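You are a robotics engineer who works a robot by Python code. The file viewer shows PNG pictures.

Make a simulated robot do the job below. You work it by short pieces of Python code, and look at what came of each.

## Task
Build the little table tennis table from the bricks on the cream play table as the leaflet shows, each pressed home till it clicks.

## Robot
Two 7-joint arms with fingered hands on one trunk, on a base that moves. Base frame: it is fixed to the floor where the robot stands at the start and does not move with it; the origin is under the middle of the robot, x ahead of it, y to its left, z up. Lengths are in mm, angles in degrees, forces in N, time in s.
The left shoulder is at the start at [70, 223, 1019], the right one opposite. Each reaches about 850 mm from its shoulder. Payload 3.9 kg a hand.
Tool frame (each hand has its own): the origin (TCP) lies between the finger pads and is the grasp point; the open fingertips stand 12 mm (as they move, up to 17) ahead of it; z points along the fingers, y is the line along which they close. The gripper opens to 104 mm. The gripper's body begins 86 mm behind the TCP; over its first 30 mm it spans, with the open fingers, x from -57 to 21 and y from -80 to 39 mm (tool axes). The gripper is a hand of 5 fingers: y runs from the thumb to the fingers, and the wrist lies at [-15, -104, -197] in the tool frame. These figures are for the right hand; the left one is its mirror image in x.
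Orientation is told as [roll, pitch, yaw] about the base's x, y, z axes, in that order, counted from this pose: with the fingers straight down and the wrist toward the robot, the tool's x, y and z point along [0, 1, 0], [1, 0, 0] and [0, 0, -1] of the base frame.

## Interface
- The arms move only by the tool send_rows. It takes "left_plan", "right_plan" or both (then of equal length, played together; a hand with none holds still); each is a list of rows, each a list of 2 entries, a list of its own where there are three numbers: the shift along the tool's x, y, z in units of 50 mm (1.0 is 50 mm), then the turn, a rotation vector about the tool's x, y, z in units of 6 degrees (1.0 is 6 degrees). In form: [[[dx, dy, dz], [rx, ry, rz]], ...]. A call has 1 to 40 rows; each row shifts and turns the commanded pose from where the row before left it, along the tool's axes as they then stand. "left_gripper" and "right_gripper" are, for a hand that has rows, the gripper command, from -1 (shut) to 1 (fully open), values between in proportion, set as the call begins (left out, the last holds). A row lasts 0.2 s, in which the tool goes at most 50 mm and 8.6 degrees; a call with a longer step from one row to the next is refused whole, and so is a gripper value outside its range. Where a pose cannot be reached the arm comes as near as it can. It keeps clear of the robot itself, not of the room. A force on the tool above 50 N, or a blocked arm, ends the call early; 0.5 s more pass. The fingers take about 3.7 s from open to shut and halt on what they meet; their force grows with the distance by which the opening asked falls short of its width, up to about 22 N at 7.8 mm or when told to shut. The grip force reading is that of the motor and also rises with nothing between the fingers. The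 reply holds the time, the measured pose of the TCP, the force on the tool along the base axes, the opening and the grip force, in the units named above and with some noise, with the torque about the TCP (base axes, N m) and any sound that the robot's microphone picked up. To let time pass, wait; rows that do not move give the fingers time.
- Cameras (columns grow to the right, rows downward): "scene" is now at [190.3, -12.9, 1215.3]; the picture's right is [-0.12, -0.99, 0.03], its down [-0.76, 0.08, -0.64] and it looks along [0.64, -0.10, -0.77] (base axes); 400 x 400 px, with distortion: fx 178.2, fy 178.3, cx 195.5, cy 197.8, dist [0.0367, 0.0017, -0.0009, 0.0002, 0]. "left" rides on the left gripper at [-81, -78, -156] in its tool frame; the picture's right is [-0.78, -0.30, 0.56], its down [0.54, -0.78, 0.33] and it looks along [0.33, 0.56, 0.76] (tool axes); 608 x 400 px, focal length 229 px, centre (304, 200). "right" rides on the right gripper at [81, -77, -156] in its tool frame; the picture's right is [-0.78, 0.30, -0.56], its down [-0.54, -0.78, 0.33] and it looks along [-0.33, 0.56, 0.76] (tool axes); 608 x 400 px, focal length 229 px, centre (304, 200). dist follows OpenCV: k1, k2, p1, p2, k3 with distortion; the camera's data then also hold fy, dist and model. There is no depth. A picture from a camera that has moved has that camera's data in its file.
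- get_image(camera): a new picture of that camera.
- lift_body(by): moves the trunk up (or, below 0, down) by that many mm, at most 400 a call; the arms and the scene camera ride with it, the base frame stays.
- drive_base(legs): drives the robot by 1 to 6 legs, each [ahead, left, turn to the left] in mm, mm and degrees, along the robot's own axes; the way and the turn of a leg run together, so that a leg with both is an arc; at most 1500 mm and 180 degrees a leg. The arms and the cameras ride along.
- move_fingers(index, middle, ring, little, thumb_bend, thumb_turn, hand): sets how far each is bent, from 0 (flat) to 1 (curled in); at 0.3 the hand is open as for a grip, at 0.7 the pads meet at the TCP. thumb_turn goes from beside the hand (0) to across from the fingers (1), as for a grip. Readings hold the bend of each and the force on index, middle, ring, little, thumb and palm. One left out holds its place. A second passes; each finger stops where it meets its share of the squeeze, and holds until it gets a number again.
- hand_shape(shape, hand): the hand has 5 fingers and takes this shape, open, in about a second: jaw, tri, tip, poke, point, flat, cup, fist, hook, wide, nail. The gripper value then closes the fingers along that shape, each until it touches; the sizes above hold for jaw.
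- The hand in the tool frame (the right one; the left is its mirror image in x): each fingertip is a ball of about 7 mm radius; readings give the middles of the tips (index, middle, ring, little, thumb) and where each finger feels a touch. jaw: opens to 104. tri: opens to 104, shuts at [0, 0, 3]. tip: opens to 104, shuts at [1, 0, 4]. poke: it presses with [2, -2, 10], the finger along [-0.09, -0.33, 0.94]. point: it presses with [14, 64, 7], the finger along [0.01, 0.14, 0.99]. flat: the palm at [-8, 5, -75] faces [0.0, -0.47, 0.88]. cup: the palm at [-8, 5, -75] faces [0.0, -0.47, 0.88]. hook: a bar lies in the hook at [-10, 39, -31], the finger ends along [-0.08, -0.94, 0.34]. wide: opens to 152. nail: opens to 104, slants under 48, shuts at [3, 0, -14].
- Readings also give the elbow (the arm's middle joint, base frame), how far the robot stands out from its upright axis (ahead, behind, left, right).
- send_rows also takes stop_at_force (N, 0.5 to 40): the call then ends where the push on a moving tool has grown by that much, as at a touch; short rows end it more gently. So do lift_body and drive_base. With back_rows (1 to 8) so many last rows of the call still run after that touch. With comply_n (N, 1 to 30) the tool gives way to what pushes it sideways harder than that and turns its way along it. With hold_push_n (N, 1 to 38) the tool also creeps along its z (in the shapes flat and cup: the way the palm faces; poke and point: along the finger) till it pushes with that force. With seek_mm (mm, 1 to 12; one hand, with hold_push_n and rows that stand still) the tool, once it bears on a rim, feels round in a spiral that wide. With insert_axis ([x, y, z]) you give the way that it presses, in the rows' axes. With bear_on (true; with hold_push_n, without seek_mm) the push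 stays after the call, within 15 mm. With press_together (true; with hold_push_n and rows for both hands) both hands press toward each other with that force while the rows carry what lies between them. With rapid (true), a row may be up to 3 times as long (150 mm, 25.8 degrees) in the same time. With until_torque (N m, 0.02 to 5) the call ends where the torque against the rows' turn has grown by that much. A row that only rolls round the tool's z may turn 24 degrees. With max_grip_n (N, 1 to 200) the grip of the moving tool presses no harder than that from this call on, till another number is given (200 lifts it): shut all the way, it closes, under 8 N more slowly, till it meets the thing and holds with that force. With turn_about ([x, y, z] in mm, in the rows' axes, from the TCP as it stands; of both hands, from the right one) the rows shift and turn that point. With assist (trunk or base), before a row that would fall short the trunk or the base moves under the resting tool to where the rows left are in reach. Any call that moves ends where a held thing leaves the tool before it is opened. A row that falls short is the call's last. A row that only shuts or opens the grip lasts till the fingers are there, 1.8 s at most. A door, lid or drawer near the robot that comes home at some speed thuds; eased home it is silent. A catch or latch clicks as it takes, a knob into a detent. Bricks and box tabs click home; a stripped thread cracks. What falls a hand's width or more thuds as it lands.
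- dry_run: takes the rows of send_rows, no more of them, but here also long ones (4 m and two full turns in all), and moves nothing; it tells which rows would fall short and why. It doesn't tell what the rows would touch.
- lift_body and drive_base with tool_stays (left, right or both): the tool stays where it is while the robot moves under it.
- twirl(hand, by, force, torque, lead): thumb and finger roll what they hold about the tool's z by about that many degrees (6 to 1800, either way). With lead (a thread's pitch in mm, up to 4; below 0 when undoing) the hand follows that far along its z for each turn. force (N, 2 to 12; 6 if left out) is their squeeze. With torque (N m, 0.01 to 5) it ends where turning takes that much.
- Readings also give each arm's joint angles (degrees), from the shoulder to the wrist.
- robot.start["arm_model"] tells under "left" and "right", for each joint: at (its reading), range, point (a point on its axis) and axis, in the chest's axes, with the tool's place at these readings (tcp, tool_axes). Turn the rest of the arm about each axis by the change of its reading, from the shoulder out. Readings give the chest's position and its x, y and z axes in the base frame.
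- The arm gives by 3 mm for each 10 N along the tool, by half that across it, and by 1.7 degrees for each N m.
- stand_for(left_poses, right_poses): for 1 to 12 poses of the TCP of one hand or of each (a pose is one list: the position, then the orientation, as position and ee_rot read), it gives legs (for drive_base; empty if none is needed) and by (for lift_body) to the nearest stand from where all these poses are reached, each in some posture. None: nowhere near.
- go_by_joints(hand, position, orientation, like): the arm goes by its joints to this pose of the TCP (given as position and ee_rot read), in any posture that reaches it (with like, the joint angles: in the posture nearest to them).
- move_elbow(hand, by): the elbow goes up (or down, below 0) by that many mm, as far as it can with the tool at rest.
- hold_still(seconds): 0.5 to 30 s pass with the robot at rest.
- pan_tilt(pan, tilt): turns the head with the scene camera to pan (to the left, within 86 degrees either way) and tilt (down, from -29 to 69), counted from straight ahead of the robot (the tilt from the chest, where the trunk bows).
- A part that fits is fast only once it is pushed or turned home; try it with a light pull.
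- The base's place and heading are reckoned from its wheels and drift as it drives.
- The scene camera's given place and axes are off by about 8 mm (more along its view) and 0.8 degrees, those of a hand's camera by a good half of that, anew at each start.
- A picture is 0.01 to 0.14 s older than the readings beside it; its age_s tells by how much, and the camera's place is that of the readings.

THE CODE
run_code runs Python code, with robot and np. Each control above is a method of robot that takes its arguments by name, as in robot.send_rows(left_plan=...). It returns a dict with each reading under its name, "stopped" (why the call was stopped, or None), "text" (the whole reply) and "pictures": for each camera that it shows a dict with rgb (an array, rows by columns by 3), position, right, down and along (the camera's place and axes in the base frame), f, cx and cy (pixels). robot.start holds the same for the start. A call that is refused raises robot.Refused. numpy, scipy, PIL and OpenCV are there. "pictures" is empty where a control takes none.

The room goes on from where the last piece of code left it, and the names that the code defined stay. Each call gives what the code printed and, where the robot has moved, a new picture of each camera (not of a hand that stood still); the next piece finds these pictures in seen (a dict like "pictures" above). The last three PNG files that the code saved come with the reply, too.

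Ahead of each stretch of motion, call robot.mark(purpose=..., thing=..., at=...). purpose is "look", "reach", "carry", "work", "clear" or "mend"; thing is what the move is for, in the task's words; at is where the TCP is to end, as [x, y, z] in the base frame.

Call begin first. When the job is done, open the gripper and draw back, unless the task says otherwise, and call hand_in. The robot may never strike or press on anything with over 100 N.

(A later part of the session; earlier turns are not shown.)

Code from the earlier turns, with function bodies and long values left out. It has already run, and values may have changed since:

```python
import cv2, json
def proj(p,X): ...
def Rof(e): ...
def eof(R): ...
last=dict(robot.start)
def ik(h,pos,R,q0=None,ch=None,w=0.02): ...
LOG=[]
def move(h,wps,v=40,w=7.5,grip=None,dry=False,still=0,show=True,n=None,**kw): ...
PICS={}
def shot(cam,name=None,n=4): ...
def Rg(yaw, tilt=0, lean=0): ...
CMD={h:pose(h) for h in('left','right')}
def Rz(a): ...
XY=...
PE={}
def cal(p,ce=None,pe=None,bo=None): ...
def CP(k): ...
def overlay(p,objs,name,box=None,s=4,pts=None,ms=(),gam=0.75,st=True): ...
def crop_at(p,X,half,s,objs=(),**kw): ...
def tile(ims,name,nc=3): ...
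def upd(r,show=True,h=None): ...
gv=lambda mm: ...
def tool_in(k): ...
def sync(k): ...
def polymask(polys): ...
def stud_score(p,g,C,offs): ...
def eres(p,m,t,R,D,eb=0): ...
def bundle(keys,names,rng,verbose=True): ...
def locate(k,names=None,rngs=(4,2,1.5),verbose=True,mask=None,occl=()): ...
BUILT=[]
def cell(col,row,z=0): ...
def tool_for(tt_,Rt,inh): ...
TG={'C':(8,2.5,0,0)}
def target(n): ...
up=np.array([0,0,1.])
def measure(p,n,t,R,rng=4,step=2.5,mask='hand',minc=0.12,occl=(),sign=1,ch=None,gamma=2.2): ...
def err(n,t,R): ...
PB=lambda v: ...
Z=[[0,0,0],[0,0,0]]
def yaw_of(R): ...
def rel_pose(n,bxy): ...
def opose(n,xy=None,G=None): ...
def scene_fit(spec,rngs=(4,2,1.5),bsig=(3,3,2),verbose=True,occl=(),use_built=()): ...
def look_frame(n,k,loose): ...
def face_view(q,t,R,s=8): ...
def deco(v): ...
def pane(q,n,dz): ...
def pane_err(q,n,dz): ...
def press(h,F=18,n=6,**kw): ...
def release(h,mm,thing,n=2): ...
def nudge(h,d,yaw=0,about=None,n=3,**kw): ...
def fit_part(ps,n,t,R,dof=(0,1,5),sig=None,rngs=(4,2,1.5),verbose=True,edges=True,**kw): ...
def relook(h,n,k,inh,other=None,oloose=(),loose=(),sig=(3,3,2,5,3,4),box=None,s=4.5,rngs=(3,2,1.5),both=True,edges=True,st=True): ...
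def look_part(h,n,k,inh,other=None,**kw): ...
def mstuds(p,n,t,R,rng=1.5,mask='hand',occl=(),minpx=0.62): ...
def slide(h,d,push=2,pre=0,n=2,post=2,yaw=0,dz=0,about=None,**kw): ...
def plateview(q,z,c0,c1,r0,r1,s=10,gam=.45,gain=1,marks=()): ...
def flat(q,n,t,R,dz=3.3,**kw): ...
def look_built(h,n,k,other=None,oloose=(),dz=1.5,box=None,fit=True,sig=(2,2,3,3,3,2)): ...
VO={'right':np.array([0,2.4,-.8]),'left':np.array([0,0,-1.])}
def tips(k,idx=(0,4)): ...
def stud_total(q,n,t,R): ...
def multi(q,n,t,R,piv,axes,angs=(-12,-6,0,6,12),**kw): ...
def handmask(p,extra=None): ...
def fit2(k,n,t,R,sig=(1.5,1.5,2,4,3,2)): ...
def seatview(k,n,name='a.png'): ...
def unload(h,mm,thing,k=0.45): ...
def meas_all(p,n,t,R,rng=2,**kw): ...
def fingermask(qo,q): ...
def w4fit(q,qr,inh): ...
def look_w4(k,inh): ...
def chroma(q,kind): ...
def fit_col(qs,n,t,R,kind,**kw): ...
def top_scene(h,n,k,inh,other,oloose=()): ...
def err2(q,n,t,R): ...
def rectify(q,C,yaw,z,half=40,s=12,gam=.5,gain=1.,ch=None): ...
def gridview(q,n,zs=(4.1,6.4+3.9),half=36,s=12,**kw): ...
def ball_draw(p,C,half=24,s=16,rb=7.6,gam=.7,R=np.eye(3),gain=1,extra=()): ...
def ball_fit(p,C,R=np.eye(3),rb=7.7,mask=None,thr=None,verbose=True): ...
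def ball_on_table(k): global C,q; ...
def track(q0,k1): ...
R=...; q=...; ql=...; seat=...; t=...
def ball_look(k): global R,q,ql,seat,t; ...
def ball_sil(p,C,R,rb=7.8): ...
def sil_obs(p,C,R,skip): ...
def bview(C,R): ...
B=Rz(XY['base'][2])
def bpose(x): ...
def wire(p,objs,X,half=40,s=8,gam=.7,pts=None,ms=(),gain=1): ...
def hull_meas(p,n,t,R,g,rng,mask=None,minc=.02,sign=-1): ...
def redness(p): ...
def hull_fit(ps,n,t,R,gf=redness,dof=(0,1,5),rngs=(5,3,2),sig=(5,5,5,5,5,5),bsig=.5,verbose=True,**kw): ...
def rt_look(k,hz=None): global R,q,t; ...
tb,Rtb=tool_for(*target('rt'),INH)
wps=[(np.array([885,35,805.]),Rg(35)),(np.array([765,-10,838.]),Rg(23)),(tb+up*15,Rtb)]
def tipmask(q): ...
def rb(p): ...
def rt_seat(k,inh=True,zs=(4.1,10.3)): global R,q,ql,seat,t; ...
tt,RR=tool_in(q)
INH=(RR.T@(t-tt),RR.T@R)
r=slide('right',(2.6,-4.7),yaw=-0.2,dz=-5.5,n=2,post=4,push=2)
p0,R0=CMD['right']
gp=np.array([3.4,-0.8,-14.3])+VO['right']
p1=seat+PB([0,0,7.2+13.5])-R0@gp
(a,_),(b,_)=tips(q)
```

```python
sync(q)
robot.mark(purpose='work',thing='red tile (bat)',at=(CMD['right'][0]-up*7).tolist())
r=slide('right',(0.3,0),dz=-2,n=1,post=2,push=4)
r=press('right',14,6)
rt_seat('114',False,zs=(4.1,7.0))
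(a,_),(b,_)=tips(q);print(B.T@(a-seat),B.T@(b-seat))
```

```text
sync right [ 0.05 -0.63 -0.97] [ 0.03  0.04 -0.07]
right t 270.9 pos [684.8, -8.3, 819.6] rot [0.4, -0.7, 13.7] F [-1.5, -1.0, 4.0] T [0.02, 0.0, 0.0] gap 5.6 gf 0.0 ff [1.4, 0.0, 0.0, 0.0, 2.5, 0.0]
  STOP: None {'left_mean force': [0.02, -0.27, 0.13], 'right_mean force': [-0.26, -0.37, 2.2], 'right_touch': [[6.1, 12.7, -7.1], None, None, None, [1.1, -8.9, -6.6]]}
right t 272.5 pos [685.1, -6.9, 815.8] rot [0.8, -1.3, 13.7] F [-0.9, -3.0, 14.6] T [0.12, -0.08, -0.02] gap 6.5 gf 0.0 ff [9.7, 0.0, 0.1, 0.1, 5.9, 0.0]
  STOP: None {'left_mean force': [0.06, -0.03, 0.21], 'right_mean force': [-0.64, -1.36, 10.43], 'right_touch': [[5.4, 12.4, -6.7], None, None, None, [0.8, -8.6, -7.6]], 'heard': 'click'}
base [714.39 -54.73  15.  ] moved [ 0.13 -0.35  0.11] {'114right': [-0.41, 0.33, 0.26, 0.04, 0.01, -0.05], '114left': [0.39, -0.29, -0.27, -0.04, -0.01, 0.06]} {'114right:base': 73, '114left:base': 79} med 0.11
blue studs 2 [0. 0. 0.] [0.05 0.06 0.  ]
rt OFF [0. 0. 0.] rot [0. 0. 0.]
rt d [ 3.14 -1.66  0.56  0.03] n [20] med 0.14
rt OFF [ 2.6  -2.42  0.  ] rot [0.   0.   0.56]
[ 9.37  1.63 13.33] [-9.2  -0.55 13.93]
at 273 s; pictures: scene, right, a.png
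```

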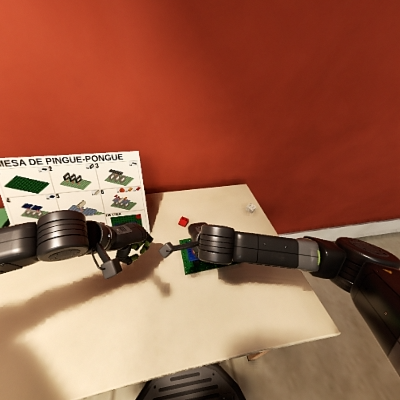

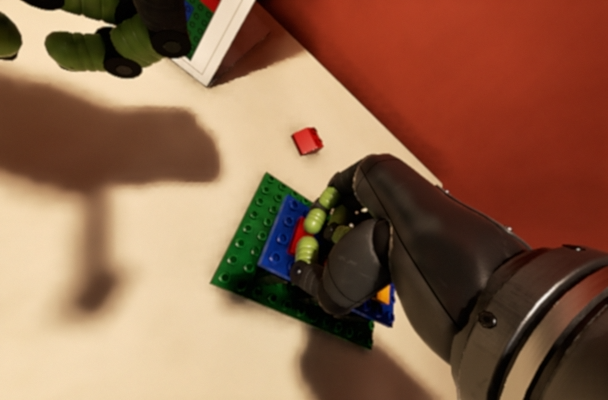

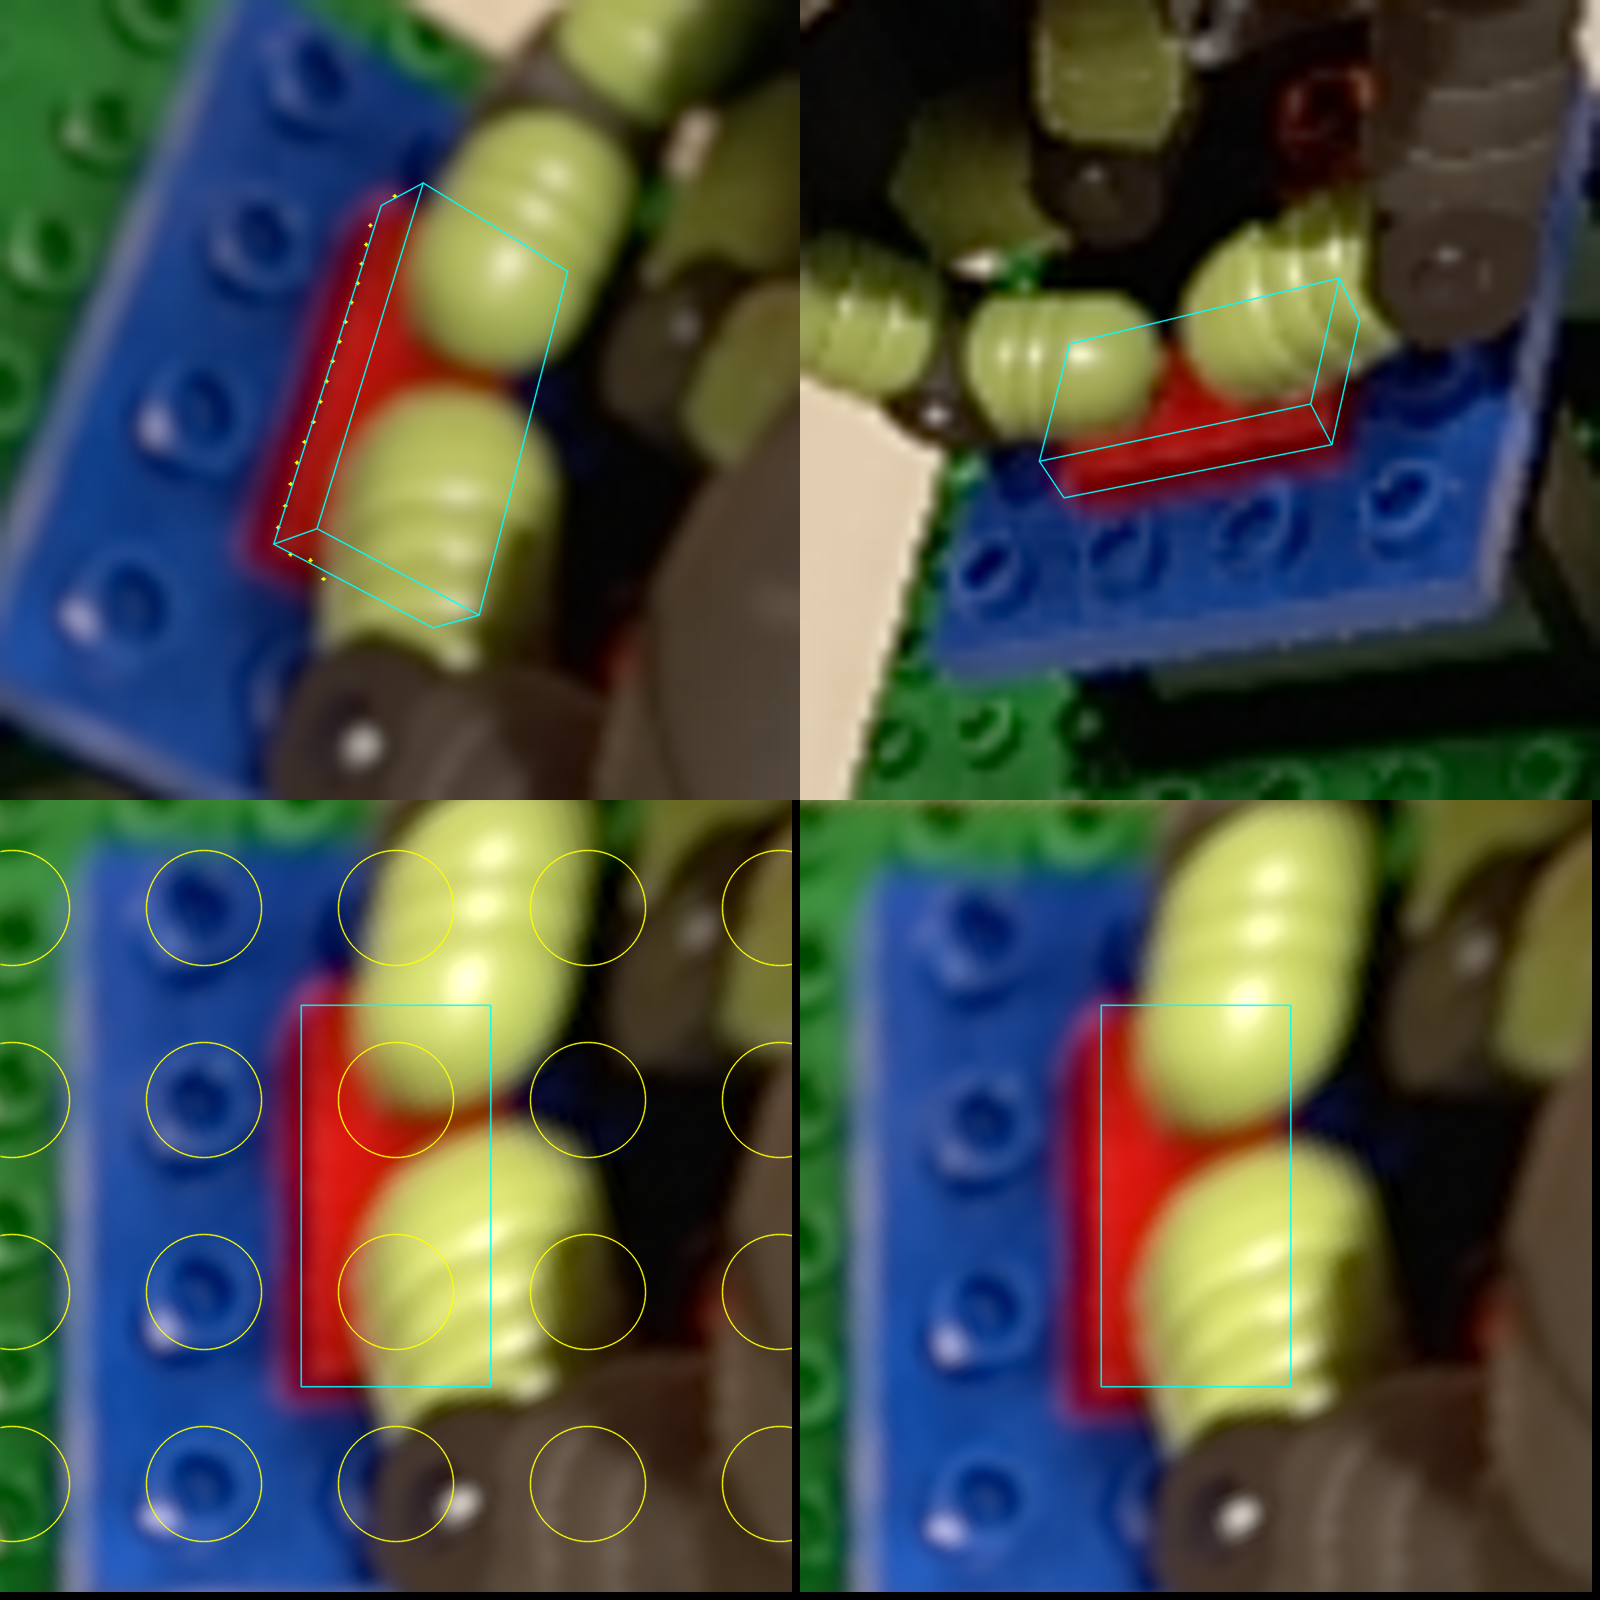

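```python
BUILT.append('rt')
X=np.array([925,-238,770.]);c=[]
for k,p in PICS.items():
    if k not in PE:continue
    qq=CP(k);d=(X-qq['position'])@qq['along']
    if d<50:continue
    u=proj(qq,X)[0];H,W=qq['rgb'].shape[:2]
    if 15<u[0]<W-15 and 15<u[1]<H-15:
        pt=qq['rgb'][int(u[1])-14:int(u[1])+15,int(u[0])-14:int(u[0])+15]
        if np.percentile(pt.sum(2),10)>250:c.append((round(d),k,u.round().tolist()))
c.sort();print(c[:30])
ks=[x[1] for x in c[:3]]+['77left','70left','81left']
tile([wire(CP(k),[('w2',*opose('w2'))],X,40,7,gam=1.3) for k in ks],'a.png')
for nm,p_,y_ in(('w2 pick',[925,-238,772],45),('w2 place',target('w2')[0]+12*up,15),('sl pick',[835,45,772],64),('sl place',target('sl')[0]+12*up,105)):
    qq,e=ik('right',p_,Rg(y_));print(nm,np.round(p_),qq.round(0),round(e,1))
for l in LOG:
    if l.get('right_shape')=='tip':print(l['right_finger_gap'],l['right_fingertips'][0],l['right_fingertips'][4],l.get('right_touch'),l['right_position'][2],l['right_ft_force'][2],l.get('heard'))
```

```text
[(245, '78left', [424.0, 23.0]), (247, '77left', [434.0, 30.0]), (248, '80left', [420.0, 24.0]), (249, '79left', [419.0, 24.0]), (251, '82left', [423.0, 27.0]), (256, '81left', [422.0, 31.0]), (277, '43left', [402.0, 28.0]), (288, '42left', [404.0, 36.0]), (337, '7right', [321.0, 60.0]), (340, '6right', [320.0, 60.0]), (396, '5right', [296.0, 94.0]), (576, '4right', [273.0, 201.0]), (634, '0right', [297.0, 89.0]), (702, '3right', [282.0, 109.0])]
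w2 pick [ 925 -238  772] [ 58.  38. -41.  55.  74. -60. -36.] 0.0
w2 place [ 781. -120.  778.] [ 60.  49. -71. 107.  36. -66.  57.] 0.0
sl pick [835  45 772] [ 63.  20. -60.  69.  66. -58. -17.] 0.0
sl place [ 781. -120.  798.] [ 54.  34. -40.  74.  86. -89. -70.] 0.0
103.4 [0.1, 58.3, 3.1] [0.3, -58.8, 3.0] None 1095.9 0.5 None
85.7 [-0.2, 48.6, 4.8] [-0.3, -50.0, 3.0] None 861.1 0.2 None
85.7 [-0.2, 48.6, 4.8] [-0.3, -50.0, 3.0] None 818.7 0.0 None
85.7 [-0.2, 48.6, 4.8] [-0.3, -50.0, 3.0] None 790.1 -0.3 None
57.2 [-0.6, 34.1, 4.0] [0.4, -38.2, 2.0] [[-0.9, 29.1, 4.2], None, None, None, [-0.3, -34.2, 2.4]] 786.6 0.5 None
55.9 [-0.3, 33.3, 4.6] [0.4, -38.2, 2.0] [[-0.6, 30.4, 4.1], None, None, None, [0.1, -34.2, 2.8]] 802.3 -0.3 None
55.7 [0.4, 32.6, 3.3] [1.7, -38.9, 2.5] [[0.1, 29.6, 3.7], None, None, None, [1.1, -33.4, 2.4]] 795.9 -0.9 None
53.8 [2.7, 33.7, 4.8] [-2.3, -38.5, 3.3] [[2.0, 29.9, 3.7], None, None, None, [-0.9, -34.2, 3.0]] 791.7 2.0 click
81.4 [0.1, 48.8, 4.9] [0.4, -49.3, 2.6] None 791.6 -0.4 None
81.4 [0.1, 48.8, 4.9] [0.4, -49.3, 2.6] None 795.6 0.4 None
55.1 [0.5, 36.1, 3.7] [-1.1, -35.2, 3.6] [[0.6, 33.8, 3.9], None, None, None, [-0.5, -30.3, 2.7]] 786.7 -0.5 None
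55.1 [1.5, 38.7, 4.3] [-0.1, -33.7, 2.7] [[1.0, 34.2, 4.5], None, None, None, [-0.1, -29.6, 3.3]] 806.7 -0.4 None
55.1 [1.5, 38.7, 4.3] [0.5, -33.9, 2.9] [[1.1, 33.6, 3.9], None, None, None, [1.2, -30.6, 3.1]] 798.4 2.2 None
55.2 [1.5, 38.7, 4.3] [0.5, -33.9, 2.9] [[0.4, 34.0, 4.3], None, None, None, [1.0, -29.6, 3.0]] 795.7 15.5 None
55.2 [1.5, 38.7, 4.3] [0.5, -33.9, 2.9] [[0.8, 33.9, 3.9], None, None, None, [1.0, -31.0, 3.4]] 797.2 1.7 None
54.9 [1.5, 38.7, 4.3] [0.5, -33.9, 2.9] [[-0.3, 33.7, 4.0], None, None, None, [1.4, -29.8, 3.3]] 796.9 2.1 None
54.5 [0.6, 36.3, 4.0] [-0.3, -35.0, 2.9] [[-0.6, 33.6, 3.9], None, None, None, [-0.9, -29.9, 3.5]] 791.9 18.4 click
83.1 [0.0, 50.9, 4.0] [0.4, -48.1, 2.8] None 787.2 -0.1 None
81.8 [0.5, 47.8, 4.5] [0.2, -48.7, 2.9] None 793.9 -0.2 None
53.8 [1.2, 34.9, 3.9] [0.2, -36.8, 3.6] [[1.1, 31.3, 4.0], None, None, None, [1.3, -32.0, 3.6]] 785.4 2.0 None
53.2 [-0.1, 35.2, 4.1] [3.0, -37.5, 3.3] [[0.0, 31.1, 4.9], None, None, None, [2.6, -31.5, 3.3]] 801.2 -0.2 None
53.1 [-0.1, 35.2, 4.1] [1.9, -36.7, 3.6] [[-0.2, 31.6, 3.9], None, None, None, [1.5, -32.3, 3.1]] 797.2 0.6 None
53.0 [-0.1, 35.2, 4.1] [-1.3, -36.9, 3.1] [[-0.1, 30.7, 3.5], None, None, None, [-1.3, -32.7, 2.6]] 796.2 3.7 None
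53.0 [-0.1, 35.2, 4.1] [-1.3, -36.9, 3.1] [[0.2, 30.8, 4.1], None, None, None, [-0.5, -32.7, 2.9]] 796.4 2.5 None
53.0 [-0.1, 35.2, 4.1] [0.1, -36.9, 3.1] [[-0.9, 31.0, 4.8], None, None, None, [-0.2, -31.5, 3.1]] 794.8 1.3 None
53.9 [-0.8, 35.1, 3.9] [-1.2, -37.2, 2.3] [[-1.7, 30.6, 3.8], None, None, None, [-1.0, -32.9, 2.8]] 790.8 17.4 click
81.3 [-1.1, 48.3, 3.7] [-0.9, -49.0, 3.2] None 789.9 -0.4 None
81.7 [-0.2, 48.4, 4.2] [-0.6, -49.9, 2.6] None 797.7 -0.2 None
81.7 [-0.2, 48.4, 4.2] [-0.6, -49.9, 2.6] None 797.8 0.2 None
81.7 [-0.2, 48.4, 4.2] [-0.6, -49.9, 2.6] None 797.8 0.0 None
81.7 [-0.2, 48.4, 4.2] [-0.6, -49.9, 2.6] None 797.7 0.8 None
81.7 [-0.2, 48.4, 4.2] [-0.6, -49.9, 2.6] None 797.8 -0.1 None
81.7 [-0.2, 48.4, 4.2] [-0.6, -49.9, 2.6] None 797.8 0.2 None
81.7 [-0.2, 48.4, 4.2] [-0.6, -49.9, 2.6] None 797.8 0.3 None
81.7 [-0.2, 48.4, 4.2] [-0.6, -49.9, 2.6] None 797.8 0.2 None
81.7 [-0.2, 48.4, 4.2] [-0.6, -49.9, 2.6] None 797.8 -0.5 None
81.7 [-0.2, 48.4, 4.2] [-0.6, -49.9, 2.6] None 797.8 0.1 None
81.7 [-0.2, 48.4, 4.2] [-0.6, -49.9, 2.6] None 797.8 -0.4 None
81.7 [-0.2, 48.4, 4.2] [-0.6, -49.9, 2.6] None 797.8 -0.7 None
81.7 [-0.2, 48.4, 4.2] [-0.6, -49.9, 2.6] None 797.8 -0.4 None
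81.7 [-0.2, 48.4, 4.2] [-0.6, -49.9, 2.6] None 797.8 -0.4 None
81.7 [-0.2, 48.4, 4.2] [-0.6, -49.9, 2.6] None 797.9 0.2 None
81.7 [-0.2, 48.4, 4.2] [-0.6, -49.9, 2.6] None 797.8 0.1 None
81.7 [-0.2, 48.4, 4.2] [-0.6, -49.9, 2.6] None 796.7 -0.5 None
81.7 [-0.2, 48.4, 4.2] [-0.6, -49.9, 2.6] None 796.8 0.2 None
81.7 [-0.2, 48.4, 4.2] [-0.6, -49.9, 2.6] None 796.7 0.1 None
81.7 [-0.2, 48.4, 4.2] [-0.6, -49.9, 2.6] None 797.2 0.6 None
81.7 [-0.2, 48.4, 4.2] [-0.6, -49.9, 2.6] None 797.4 1.0 None
81.7 [-0.2, 48.4, 4.2] [-0.6, -49.9, 2.6] None 798.4 -0.6 None
81.7 [-0.2, 48.4, 4.2] [-0.6, -49.9, 2.6] None 798.1 -0.3 None
81.7 [-0.2, 48.4, 4.2] [-0.6, -49.9, 2.6] None 798.0 0.5 None
81.7 [-0.2, 48.4, 4.2] [-0.6, -49.9, 2.6] None 797.9 -0.2 None
81.7 [-0.2, 48.4, 4.2] [-0.6, -49.9, 2.6] None 798.8 -0.4 click
81.7 [-0.2, 48.4, 4.2] [-0.6, -49.9, 2.6] None 798.7 0.0 None
100.7 [-0.2, 56.9, 2.5] [0.6, -58.0, 2.3] None 793.7 0.0 None
73.4 [0.0, 43.7, 4.5] [-0.2, -41.8, 2.4] None 781.0 0.1 None
74.2 [0.8, 42.9, 3.8] [-1.2, -43.8, 2.8] [[2.4, 47.7, 10.9], None, None, None, [3.9, -49.3, 10.6]] 771.8 2.2 None
74.6 [0.8, 42.9, 3.8] [-1.2, -43.8, 2.8] [[3.4, 48.0, 11.3], None, None, None, [3.9, -50.0, 11.0]] 771.7 5.2 None
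58.5 [0.5, 36.1, 3.8] [0.4, -38.3, 3.4] [[2.1, 33.1, 7.1], None, None, None, [1.0, -34.2, 6.6]] 771.6 6.3 None
34.9 [0.8, 23.4, 3.5] [-0.6, -24.0, 2.3] [None, None, None, None, [-4.1, -27.1, 10.8]] 782.9 0.5 None
0.0 [2.7, 2.7, 4.2] [-0.8, -7.9, 3.6] None 787.3 0.4 None
at 273 s; pictures: a.png
```

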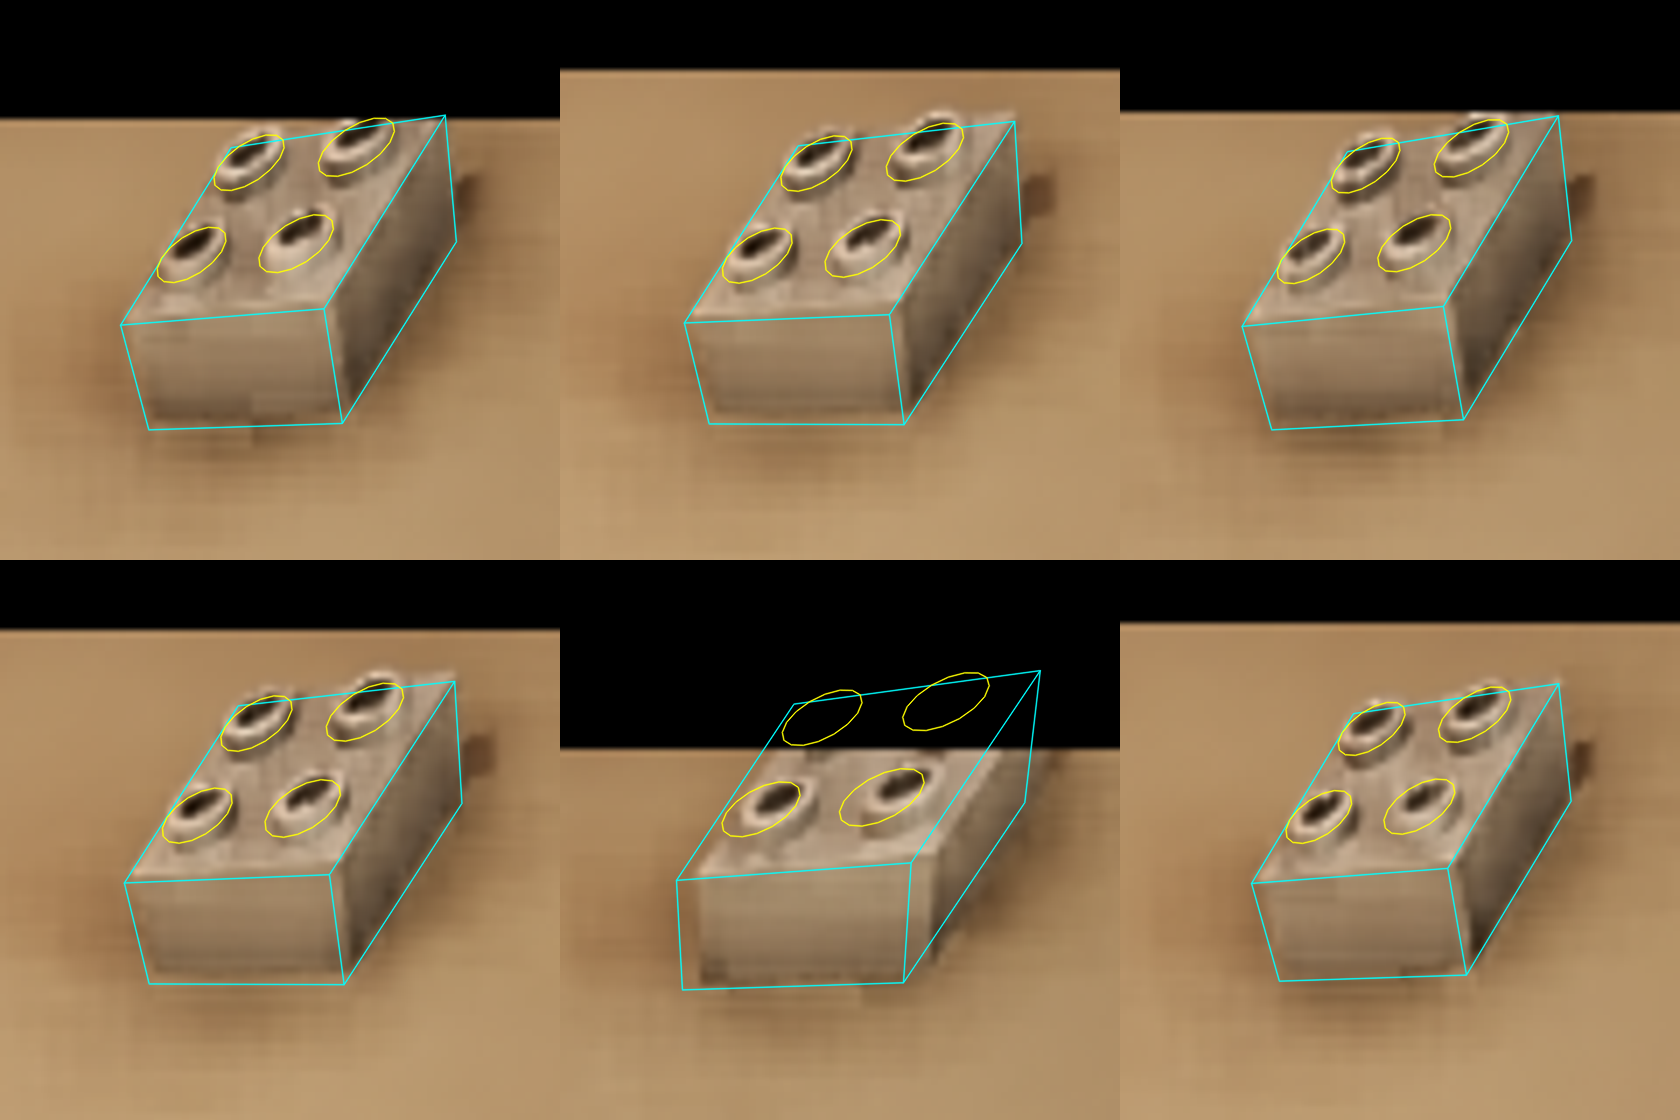

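```python
XY['w2']=np.array([926.,-239.3,46])
sync(q);p0,R0=CMD['right'];p0=p0-6*up;R0=Rof([0.2,-0.5,13.6]);CMD['right']=(p0,R0)
tw,Rw=opose('w2');R1=Rg(46);gp=np.array([0.3,-0.4,3.3])+VO['right']
goal=tw+up*11.5-R1@gp
robot.mark(purpose='reach',thing='white 2x2 brick',at=goal.tolist())
wps=[(p0+up*36+PB([3,0,0]),R0),(np.array([750,-50,858.]),Rg(21)),(np.array([870,-180,840.]),Rg(38)),(goal+up*34,R1)]
r=move('right',wps+[(goal,R1)],dry=True)
if 'every row is in reach' in r['text']:
    r=move('right',wps,v=40,grip=gv(48))
    upd(robot.hand_shape(shape='tip',hand='right'),h='right')
    shot('right','115right',16);PICS['115right']['mask']=handmask(PICS['115right']);q=CP('115right');shot('left','115left',16)
    t,R,ms=fit_part([q],'w2',tw,Rw,sign=0,rngs=(5,3,2));tt,RR=tool_in(q);print(t,yaw_of(R),Rz(46).T@(t+11.5*up-tt-RR@gp))
    tile([wire(q,[('w2',t,R)],t+10*up,40,10,gam=1.1,ms=ms),crop_at(CP('115left'),cell(5,3,40),80,5)],'a.png')
```

```text
sync right [-1.26  0.66 -0.53] [-0.18  0.09  0.07]
every row is in reach
right fingertips at the last pose, as now bent (base frame): [[928.0, -234.0, 787.0], [928.0, -252.0, 820.0], [937.0, -265.0, 828.0], [945.0, -274.0, 834.0], [916.0, -249.0, 789.0]]
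right t 275.2 pos [923.7, -242.5, 807.8] rot [0.1, -0.3, 46.0] F [0.0, 0.0, 1.0] T [0.03, 0.01, -0.01] gap 48.0 gf 0.2 ff [0.0, 0.1, 0.0, 0.1, 0.0, 0.0]
right t 276.1 pos [925.1, -242.7, 807.3] rot [-0.1, -0.3, 46.0] F [0.1, 0.0, 0.0] T [0.0, -0.01, -0.01] gap 93.4 gf 0.1 ff [0.0, 0.0, 0.0, 0.0, 0.1, 0.0]
w2 d [0.4  1.55 0.84] sd [0.09 0.09 0.49] n [33] med 0.14
[ 926.4  -237.75  760.08] 46.844426616877136 [  2.18   1.15 -31.98]
at 276 s; pictures: scene, right, a.png
```

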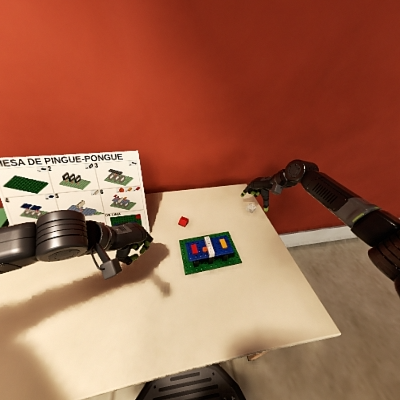

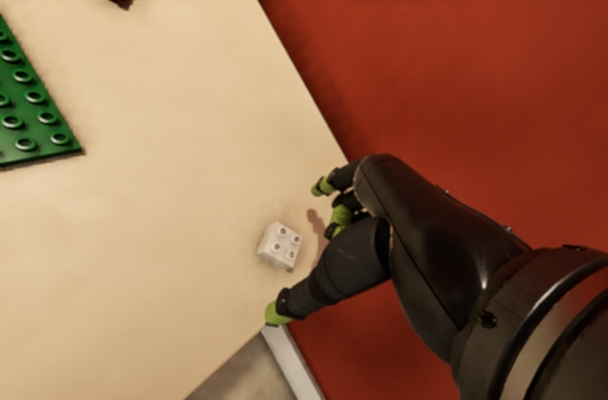

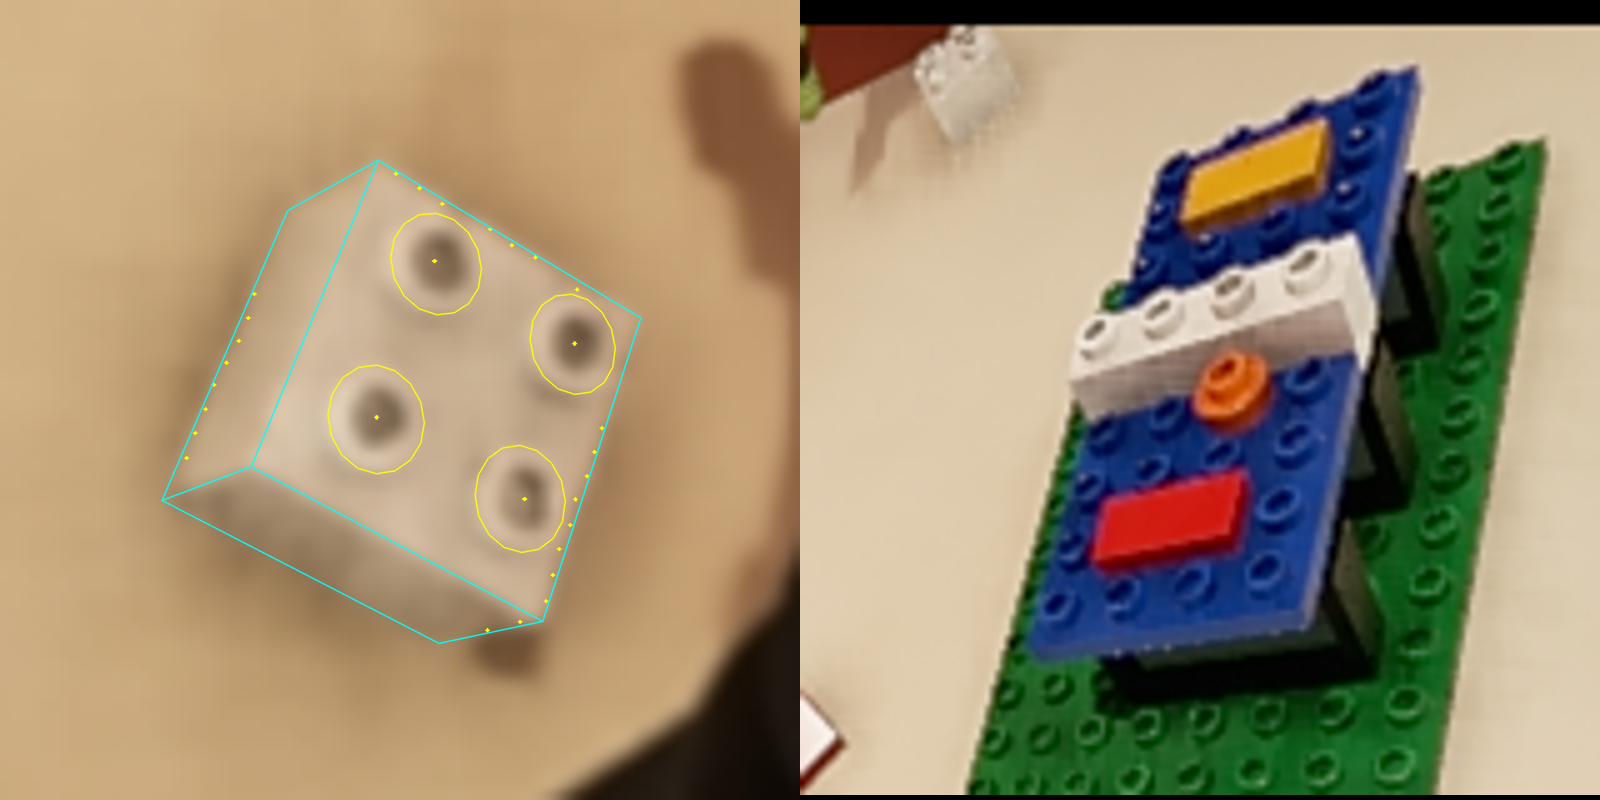

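```python
XY['w2']=np.array([t[0],t[1],yaw_of(R)]);tw,Rw=opose('w2')
sync(q);R1=Rg(46.5);goal=tw+up*14-R1@gp
r=move('right',[(goal,R1)],n=5,grip=gv(44))
def w2_look(k):
    global q,t,R
    shot('right',k,16);PICS[k]['mask']=handmask(PICS[k]);q=CP(k)
    t,R,ms=fit_part([q],'w2',tw,Rw,sign=0,rngs=(4,3,2));tt,RR=tool_in(q);print(t,yaw_of(R),Rz(46).T@(t+14*up-tt-RR@gp),last['right_fingertips'])
    tile([wire(q,[('w2',t,R)],t+10*up,48,8,gam=1.,ms=ms,pts=list(tips(q)))],'a.png')
w2_look('116right')
```

```text
sync right [-0.3  -0.82 -2.03] [ 0.13 -0.28  0.13]
right t 277.7 pos [926.6, -240.8, 777.8] rot [0.4, 0.1, 45.9] F [0.3, 0.2, -0.6] T [0.02, -0.02, 0.03] gap 42.7 gf 0.1 ff [0.1, 0.0, 0.0, 0.1, 0.0, 0.0]
w2 d [-0.28 -0.67  0.32] sd [0.12 0.1  0.6 ] n [18] med 0.07
[ 926.12 -238.41  760.08] 47.16530712553998 [-0.66  0.55 -0.09] [[-0.4, 28.1, 4.1], [-7.3, -3.9, -47.4], [-24.5, -6.9, -56.5], [-37.1, -7.3, -62.2], [-0.2, -29.2, 3.4]]
at 278 s; pictures: scene, right, a.png
```

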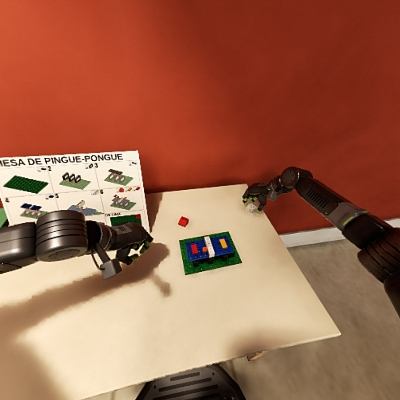

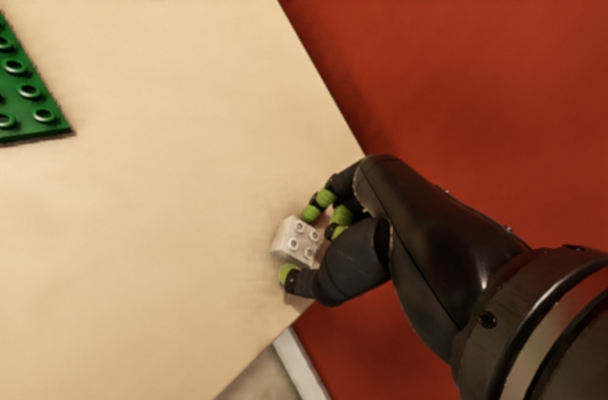

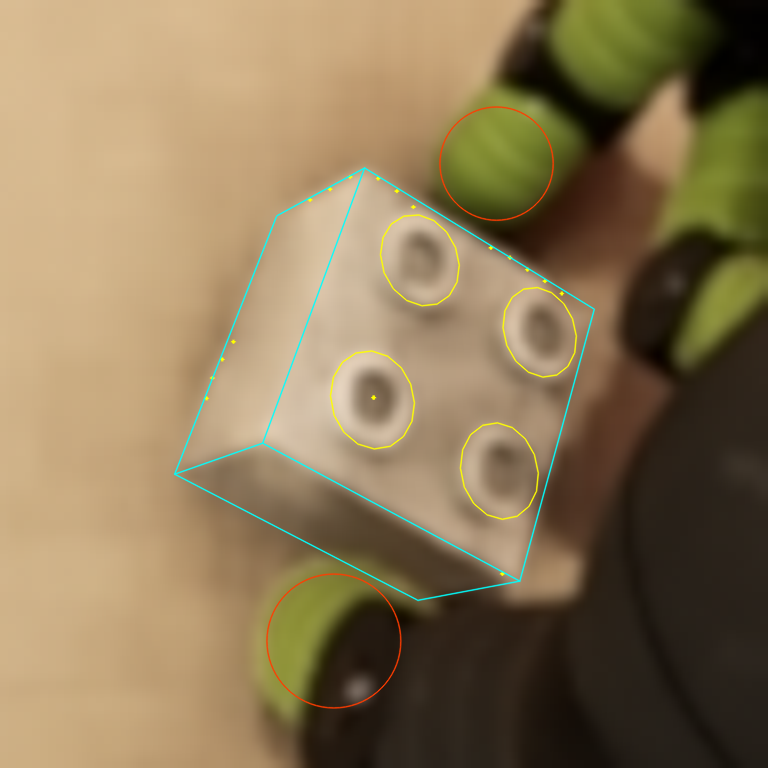

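```python
upd(robot.send_rows(right_plan=[Z],right_gripper=-1,max_grip_n=200),h='right')
def smallmask(q,rads=(9,12)):
    m=polymask([[(325,168),(365,145),(400,145),(520,215),(608,235),(608,400),(450,400),(395,300),(370,300),(320,322),(300,300),(300,268),(318,268),(326,245),(322,225)]]).astype(np.uint8).copy()
    for (c,_),rad in zip(tips(q),rads):cv2.circle(m,tuple(np.int32(np.round(proj(q,c)[0]))),rad,1,-1)
    return m
shot('right','117right',20);q=CP('117right');q['mask']=smallmask(q)
t,R,ms=fit_part([q],'w2',tw,Rw,sign=0,rngs=(4,3,2));tt,RR=tool_in(q);print(t,yaw_of(R),Rz(46).T@(t+14*up-tt-RR@gp),last['right_fingertips'])
INH=(RR.T@(t-tt),RR.T@R);print(INH)
tile([wire(q,[('w2',t,R)],t+10*up,48,8,gam=1.,ms=ms,pts=list(tips(q))),crop_at(q,t+10*up,48,8,gam=1)],'a.png')
```

```text
right t 279.2 pos [926.7, -241.0, 777.9] rot [0.4, 0.1, 45.9] F [-0.5, 0.5, -0.5] T [0.01, -0.01, 0.0] gap 22.6 gf 21.5 ff [21.6, 0.0, 0.0, 0.0, 21.7, 0.0]
  STOP: None {'left_mean force': [0.06, 0.11, 0.07], 'right_mean force': [0.0, 0.17, 0.08], 'right_touch': [[0.5, 15.3, 4.5], None, None, None, [-0.9, -16.2, 3.2]]}
w2 d [ 1.06 -0.51 -1.09] sd [0.12 0.1  0.52] n [25] med 0.19
[ 927.46 -238.26  760.08] 45.75050553800903 [ 0.38 -0.09 -0.23] [[0.2, 19.4, 3.6], [-8.8, -3.7, -55.1], [-25.3, -7.0, -60.5], [-36.4, -7.7, -67.2], [0.4, -20.9, 3.3]]
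(array([-1.38,  2.33, 16.73]), array([[-0.  ,  1.  ,  0.01],
       [ 1.  ,  0.  , -0.  ],
       [-0.  ,  0.01, -1.  ]]))
at 279 s; pictures: scene, right, a.png
```

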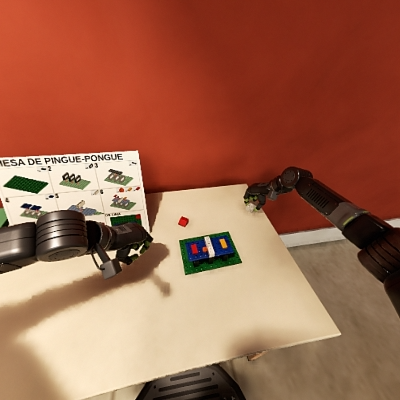

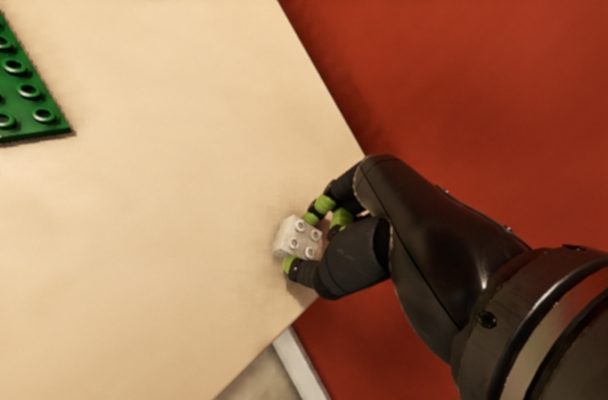

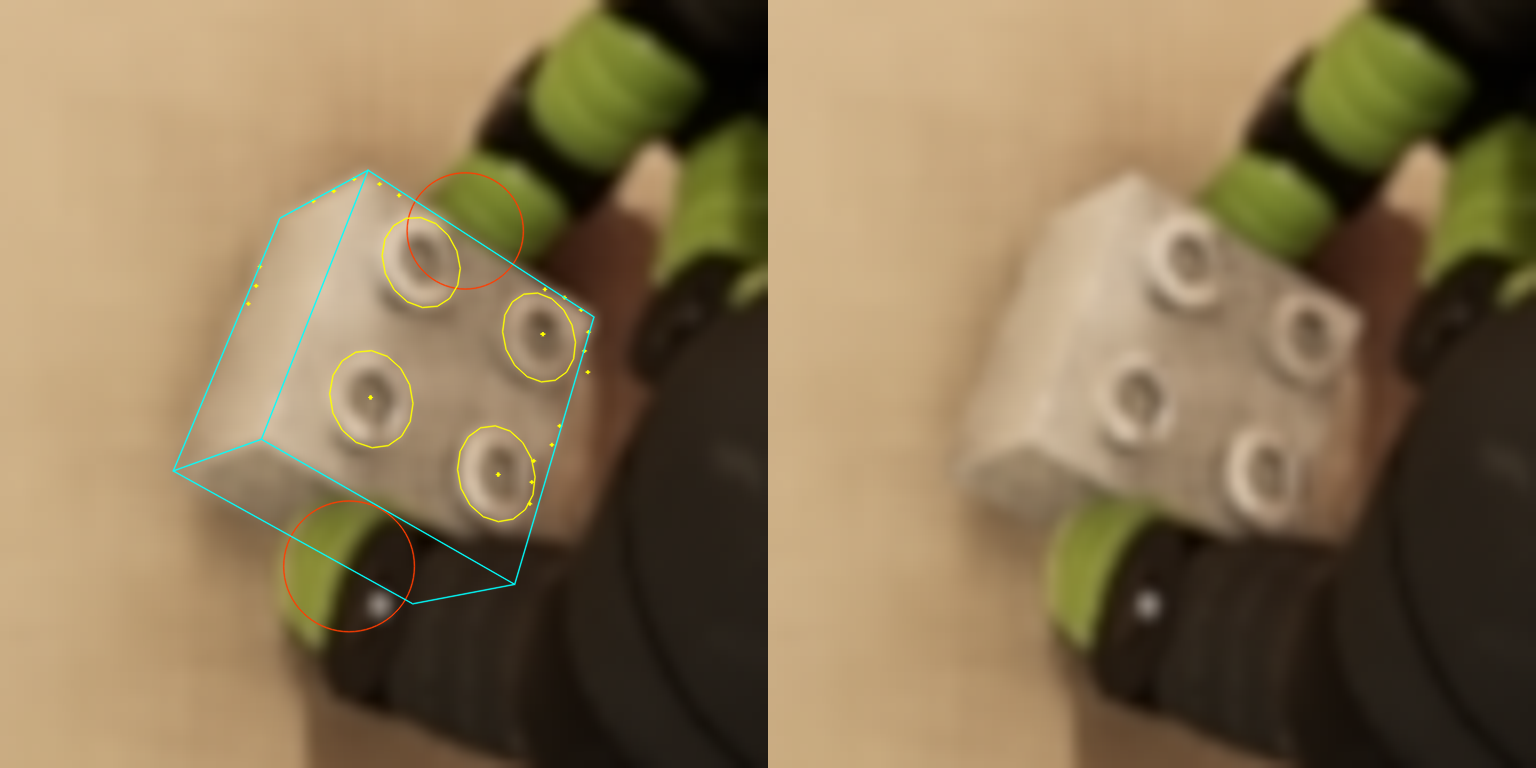

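```python
sync(q);TG['w2']=(10.5,6.5,0,90)
tb,Rtb=tool_for(*target('w2'),INH);print(tb,eof(Rtb));p0,R0=CMD['right']
robot.mark(purpose='carry',thing='white 2x2 brick',at=tb.tolist())
wps=[(p0+[-6,5,20],Rg(48)),(tb+[25,-20,26],Rg(97)),(tb+up*14,Rtb)]
r=move('right',wps,dry=True,v=36)
def corner_look(n,k,inh=True,dz=None,zs=None):
    global q,ql,t,R,B
    shot('right',k+'right',24);shot('left',k+'left',12);p=PICS[k+'right'];p['mask']=handmask(p,[(n,*INH)]);PICS[k+'left']['mask']=handmask(PICS[k+'left'])
    tt,RR=tool_in(cal(p));oc=[(tt+RR@[0,-10,0],RR@np.diag([1,-1,-1]),np.array([30,110,150.]))]
    q,ql=scene_fit({k+'right':['base'],k+'left':['base']},occl=oc,rngs=(6,3,2,1.5));B=Rz(XY['base'][2])
    tt,RR=tool_in(q);t,R=tt+RR@INH[0],RR@INH[1];err(n,t,R);q['mask']=smallmask(q)
    if n=='w2':t,R,ms=fit_part([q],n,t,R,sign=0,rngs=(3,2,1.5));err(n,t,R)
    else:ms=()
    tg=target(n)
    tile([wire(q,[(n,t,R)],t+10*up,48,8,gam=.7,ms=ms),overlay(q,[('base',*opose('base')),(n,*tg)],None,(170,120,362,312),4,gam=.6)],'a.png')
if 'every row is in reach' in r['text']:
    r=move('right',wps,v=36);corner_look('w2','118')
```

```text
sync right [ 0.75 -0.71  0.24] [ 0.11  0.4  -0.47]
[ 780.83 -122.11  783.22] [  0.37   0.2  105.28]
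every row is in reach
right fingertips at the last pose, as now bent (base frame): [[775.0, -106.0, 793.0], [790.0, -126.0, 851.0], [806.0, -124.0, 858.0], [817.0, -122.0, 864.0], [786.0, -145.0, 794.0]]
right t 281.8 pos [779.0, -125.3, 796.1] rot [0.2, 0.1, 105.4] F [0.0, 0.3, -0.4] T [0.01, 0.01, 0.02] gap 22.3 gf 21.7 ff [22.1, 0.0, 0.0, 0.0, 22.0, 0.0]
  STOP: None {'right_touch': [[0.0, 16.1, 4.0], None, None, None, [0.0, -16.0, 2.9]]}
base [713.89 -52.83  14.9 ] moved [-0.51  1.9  -0.1 ] {'118right': [0.61, -1.94, -0.33, -0.01, -0.01, 0.01], '118left': [-0.55, 1.73, 0.55, 0.0, -0.05, 0.03]} {'118right:base': 73, '118left:base': 110} med 0.09
w2 off (plate axes) [-2.08 -4.86 12.42] rot [-0.12 -0.06  0.26]
w2 d [-0.15 -0.08  0.41] sd [0.06 0.09 0.33] n [40] med 0.1
w2 off (plate axes) [-2.24 -4.9  12.42] rot [-0.12 -0.06  0.67]
at 282 s; pictures: scene, right, a.png
```

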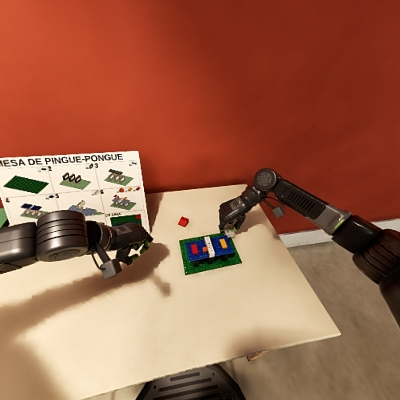

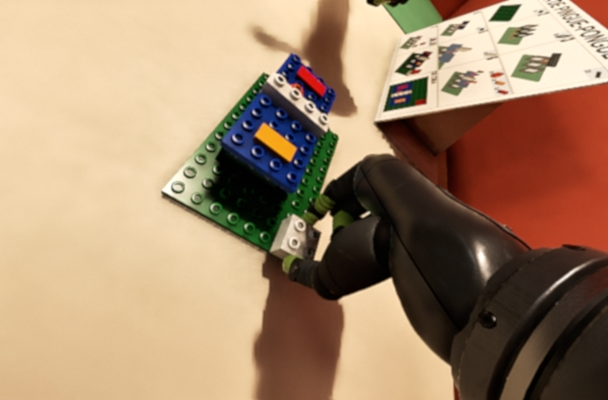

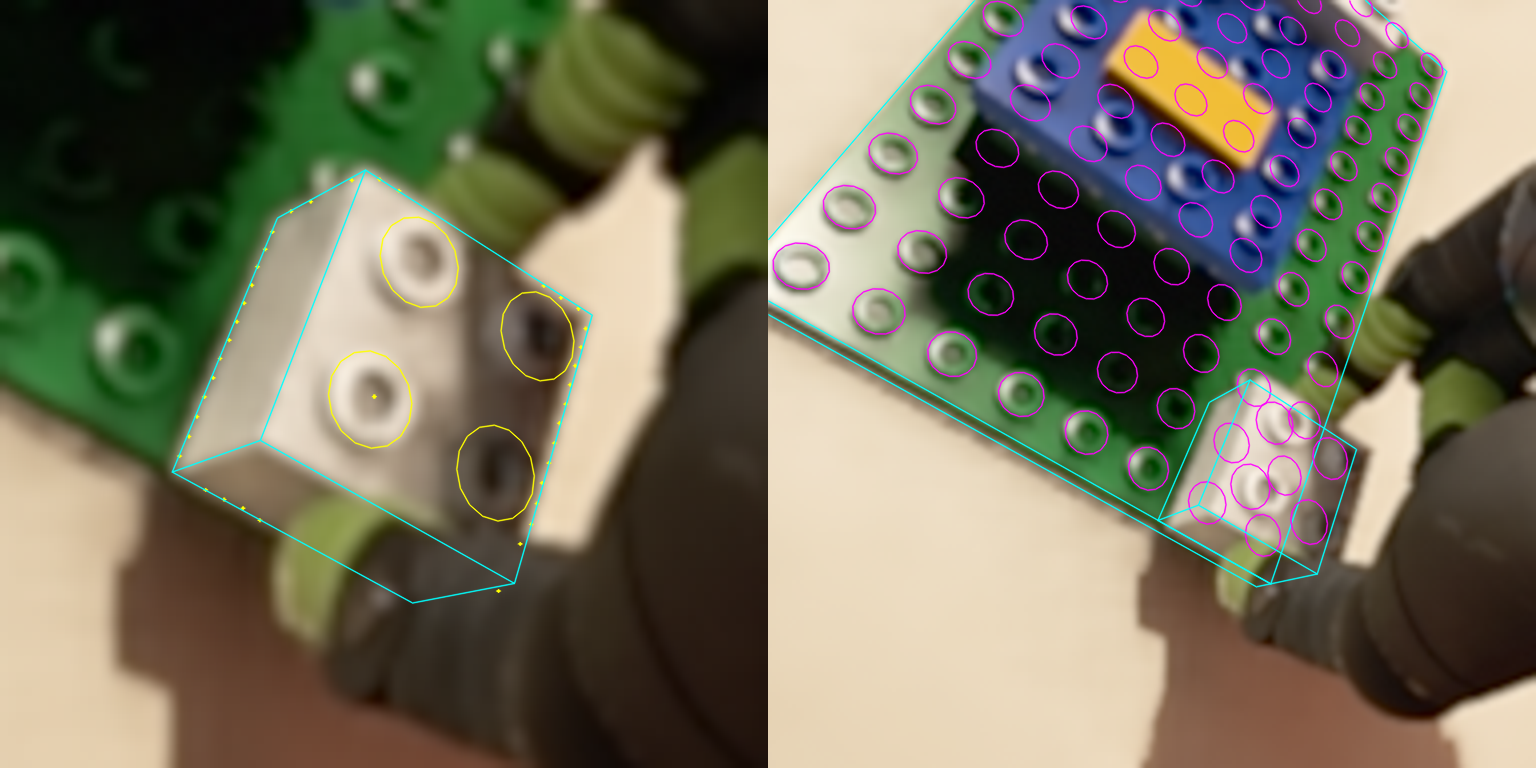

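```python
tt,RR=tool_in(q);INH=(RR.T@(t-tt),RR.T@R);sync(q)
r=slide('right',(2.2,4.9),yaw=-0.6,about=t,dz=-5.5,n=2,post=4,push=2.5)
corner_look('w2','119')
t1,R1=flat(q,'w2',t,R)
```

```text
sync right [-1.39 -3.47 -1.58] [ 0.09 -0.1   0.16]
right t 283.2 pos [779.9, -119.7, 785.4] rot [0.3, 0.1, 104.9] F [0.8, -0.6, 2.9] T [-0.03, -0.01, 0.0] gap 22.7 gf 21.6 ff [22.1, 0.0, 0.0, 0.0, 22.5, 0.0]
  STOP: None {'left_mean force': [-0.07, -0.04, 0.16], 'right_mean force': [-0.21, 0.11, 0.93], 'right_touch': [[-0.2, 16.5, 4.0], None, None, None, [-0.2, -15.3, 2.6]]}
base [713.21 -53.28  14.79] moved [-0.68 -0.45 -0.11] {'119right': [0.94, -1.11, -0.21, 0.02, -0.04, -0.09], '119left': [-0.87, 1.16, 0.58, -0.02, -0.03, 0.06]} {'119right:base': 67, '119left:base': 110} med 0.09
w2 off (plate axes) [0.49 0.17 2.69] rot [-0.19 -0.02  0.44]
w2 d [ 0.13  0.1  -0.15] sd [0.06 0.1  0.34] n [39] med 0.13
w2 off (plate axes) [0.64 0.23 2.69] rot [-0.19 -0.02  0.29]
w2 d [ 0.05 -0.03 -0.01] sd [0.06 0.09 0.33] n [42] med 0.09
w2 off (plate axes) [ 0.36 -0.12  3.3 ] rot [0.   0.   0.28]
at 283 s; pictures: scene, right, a.png
```

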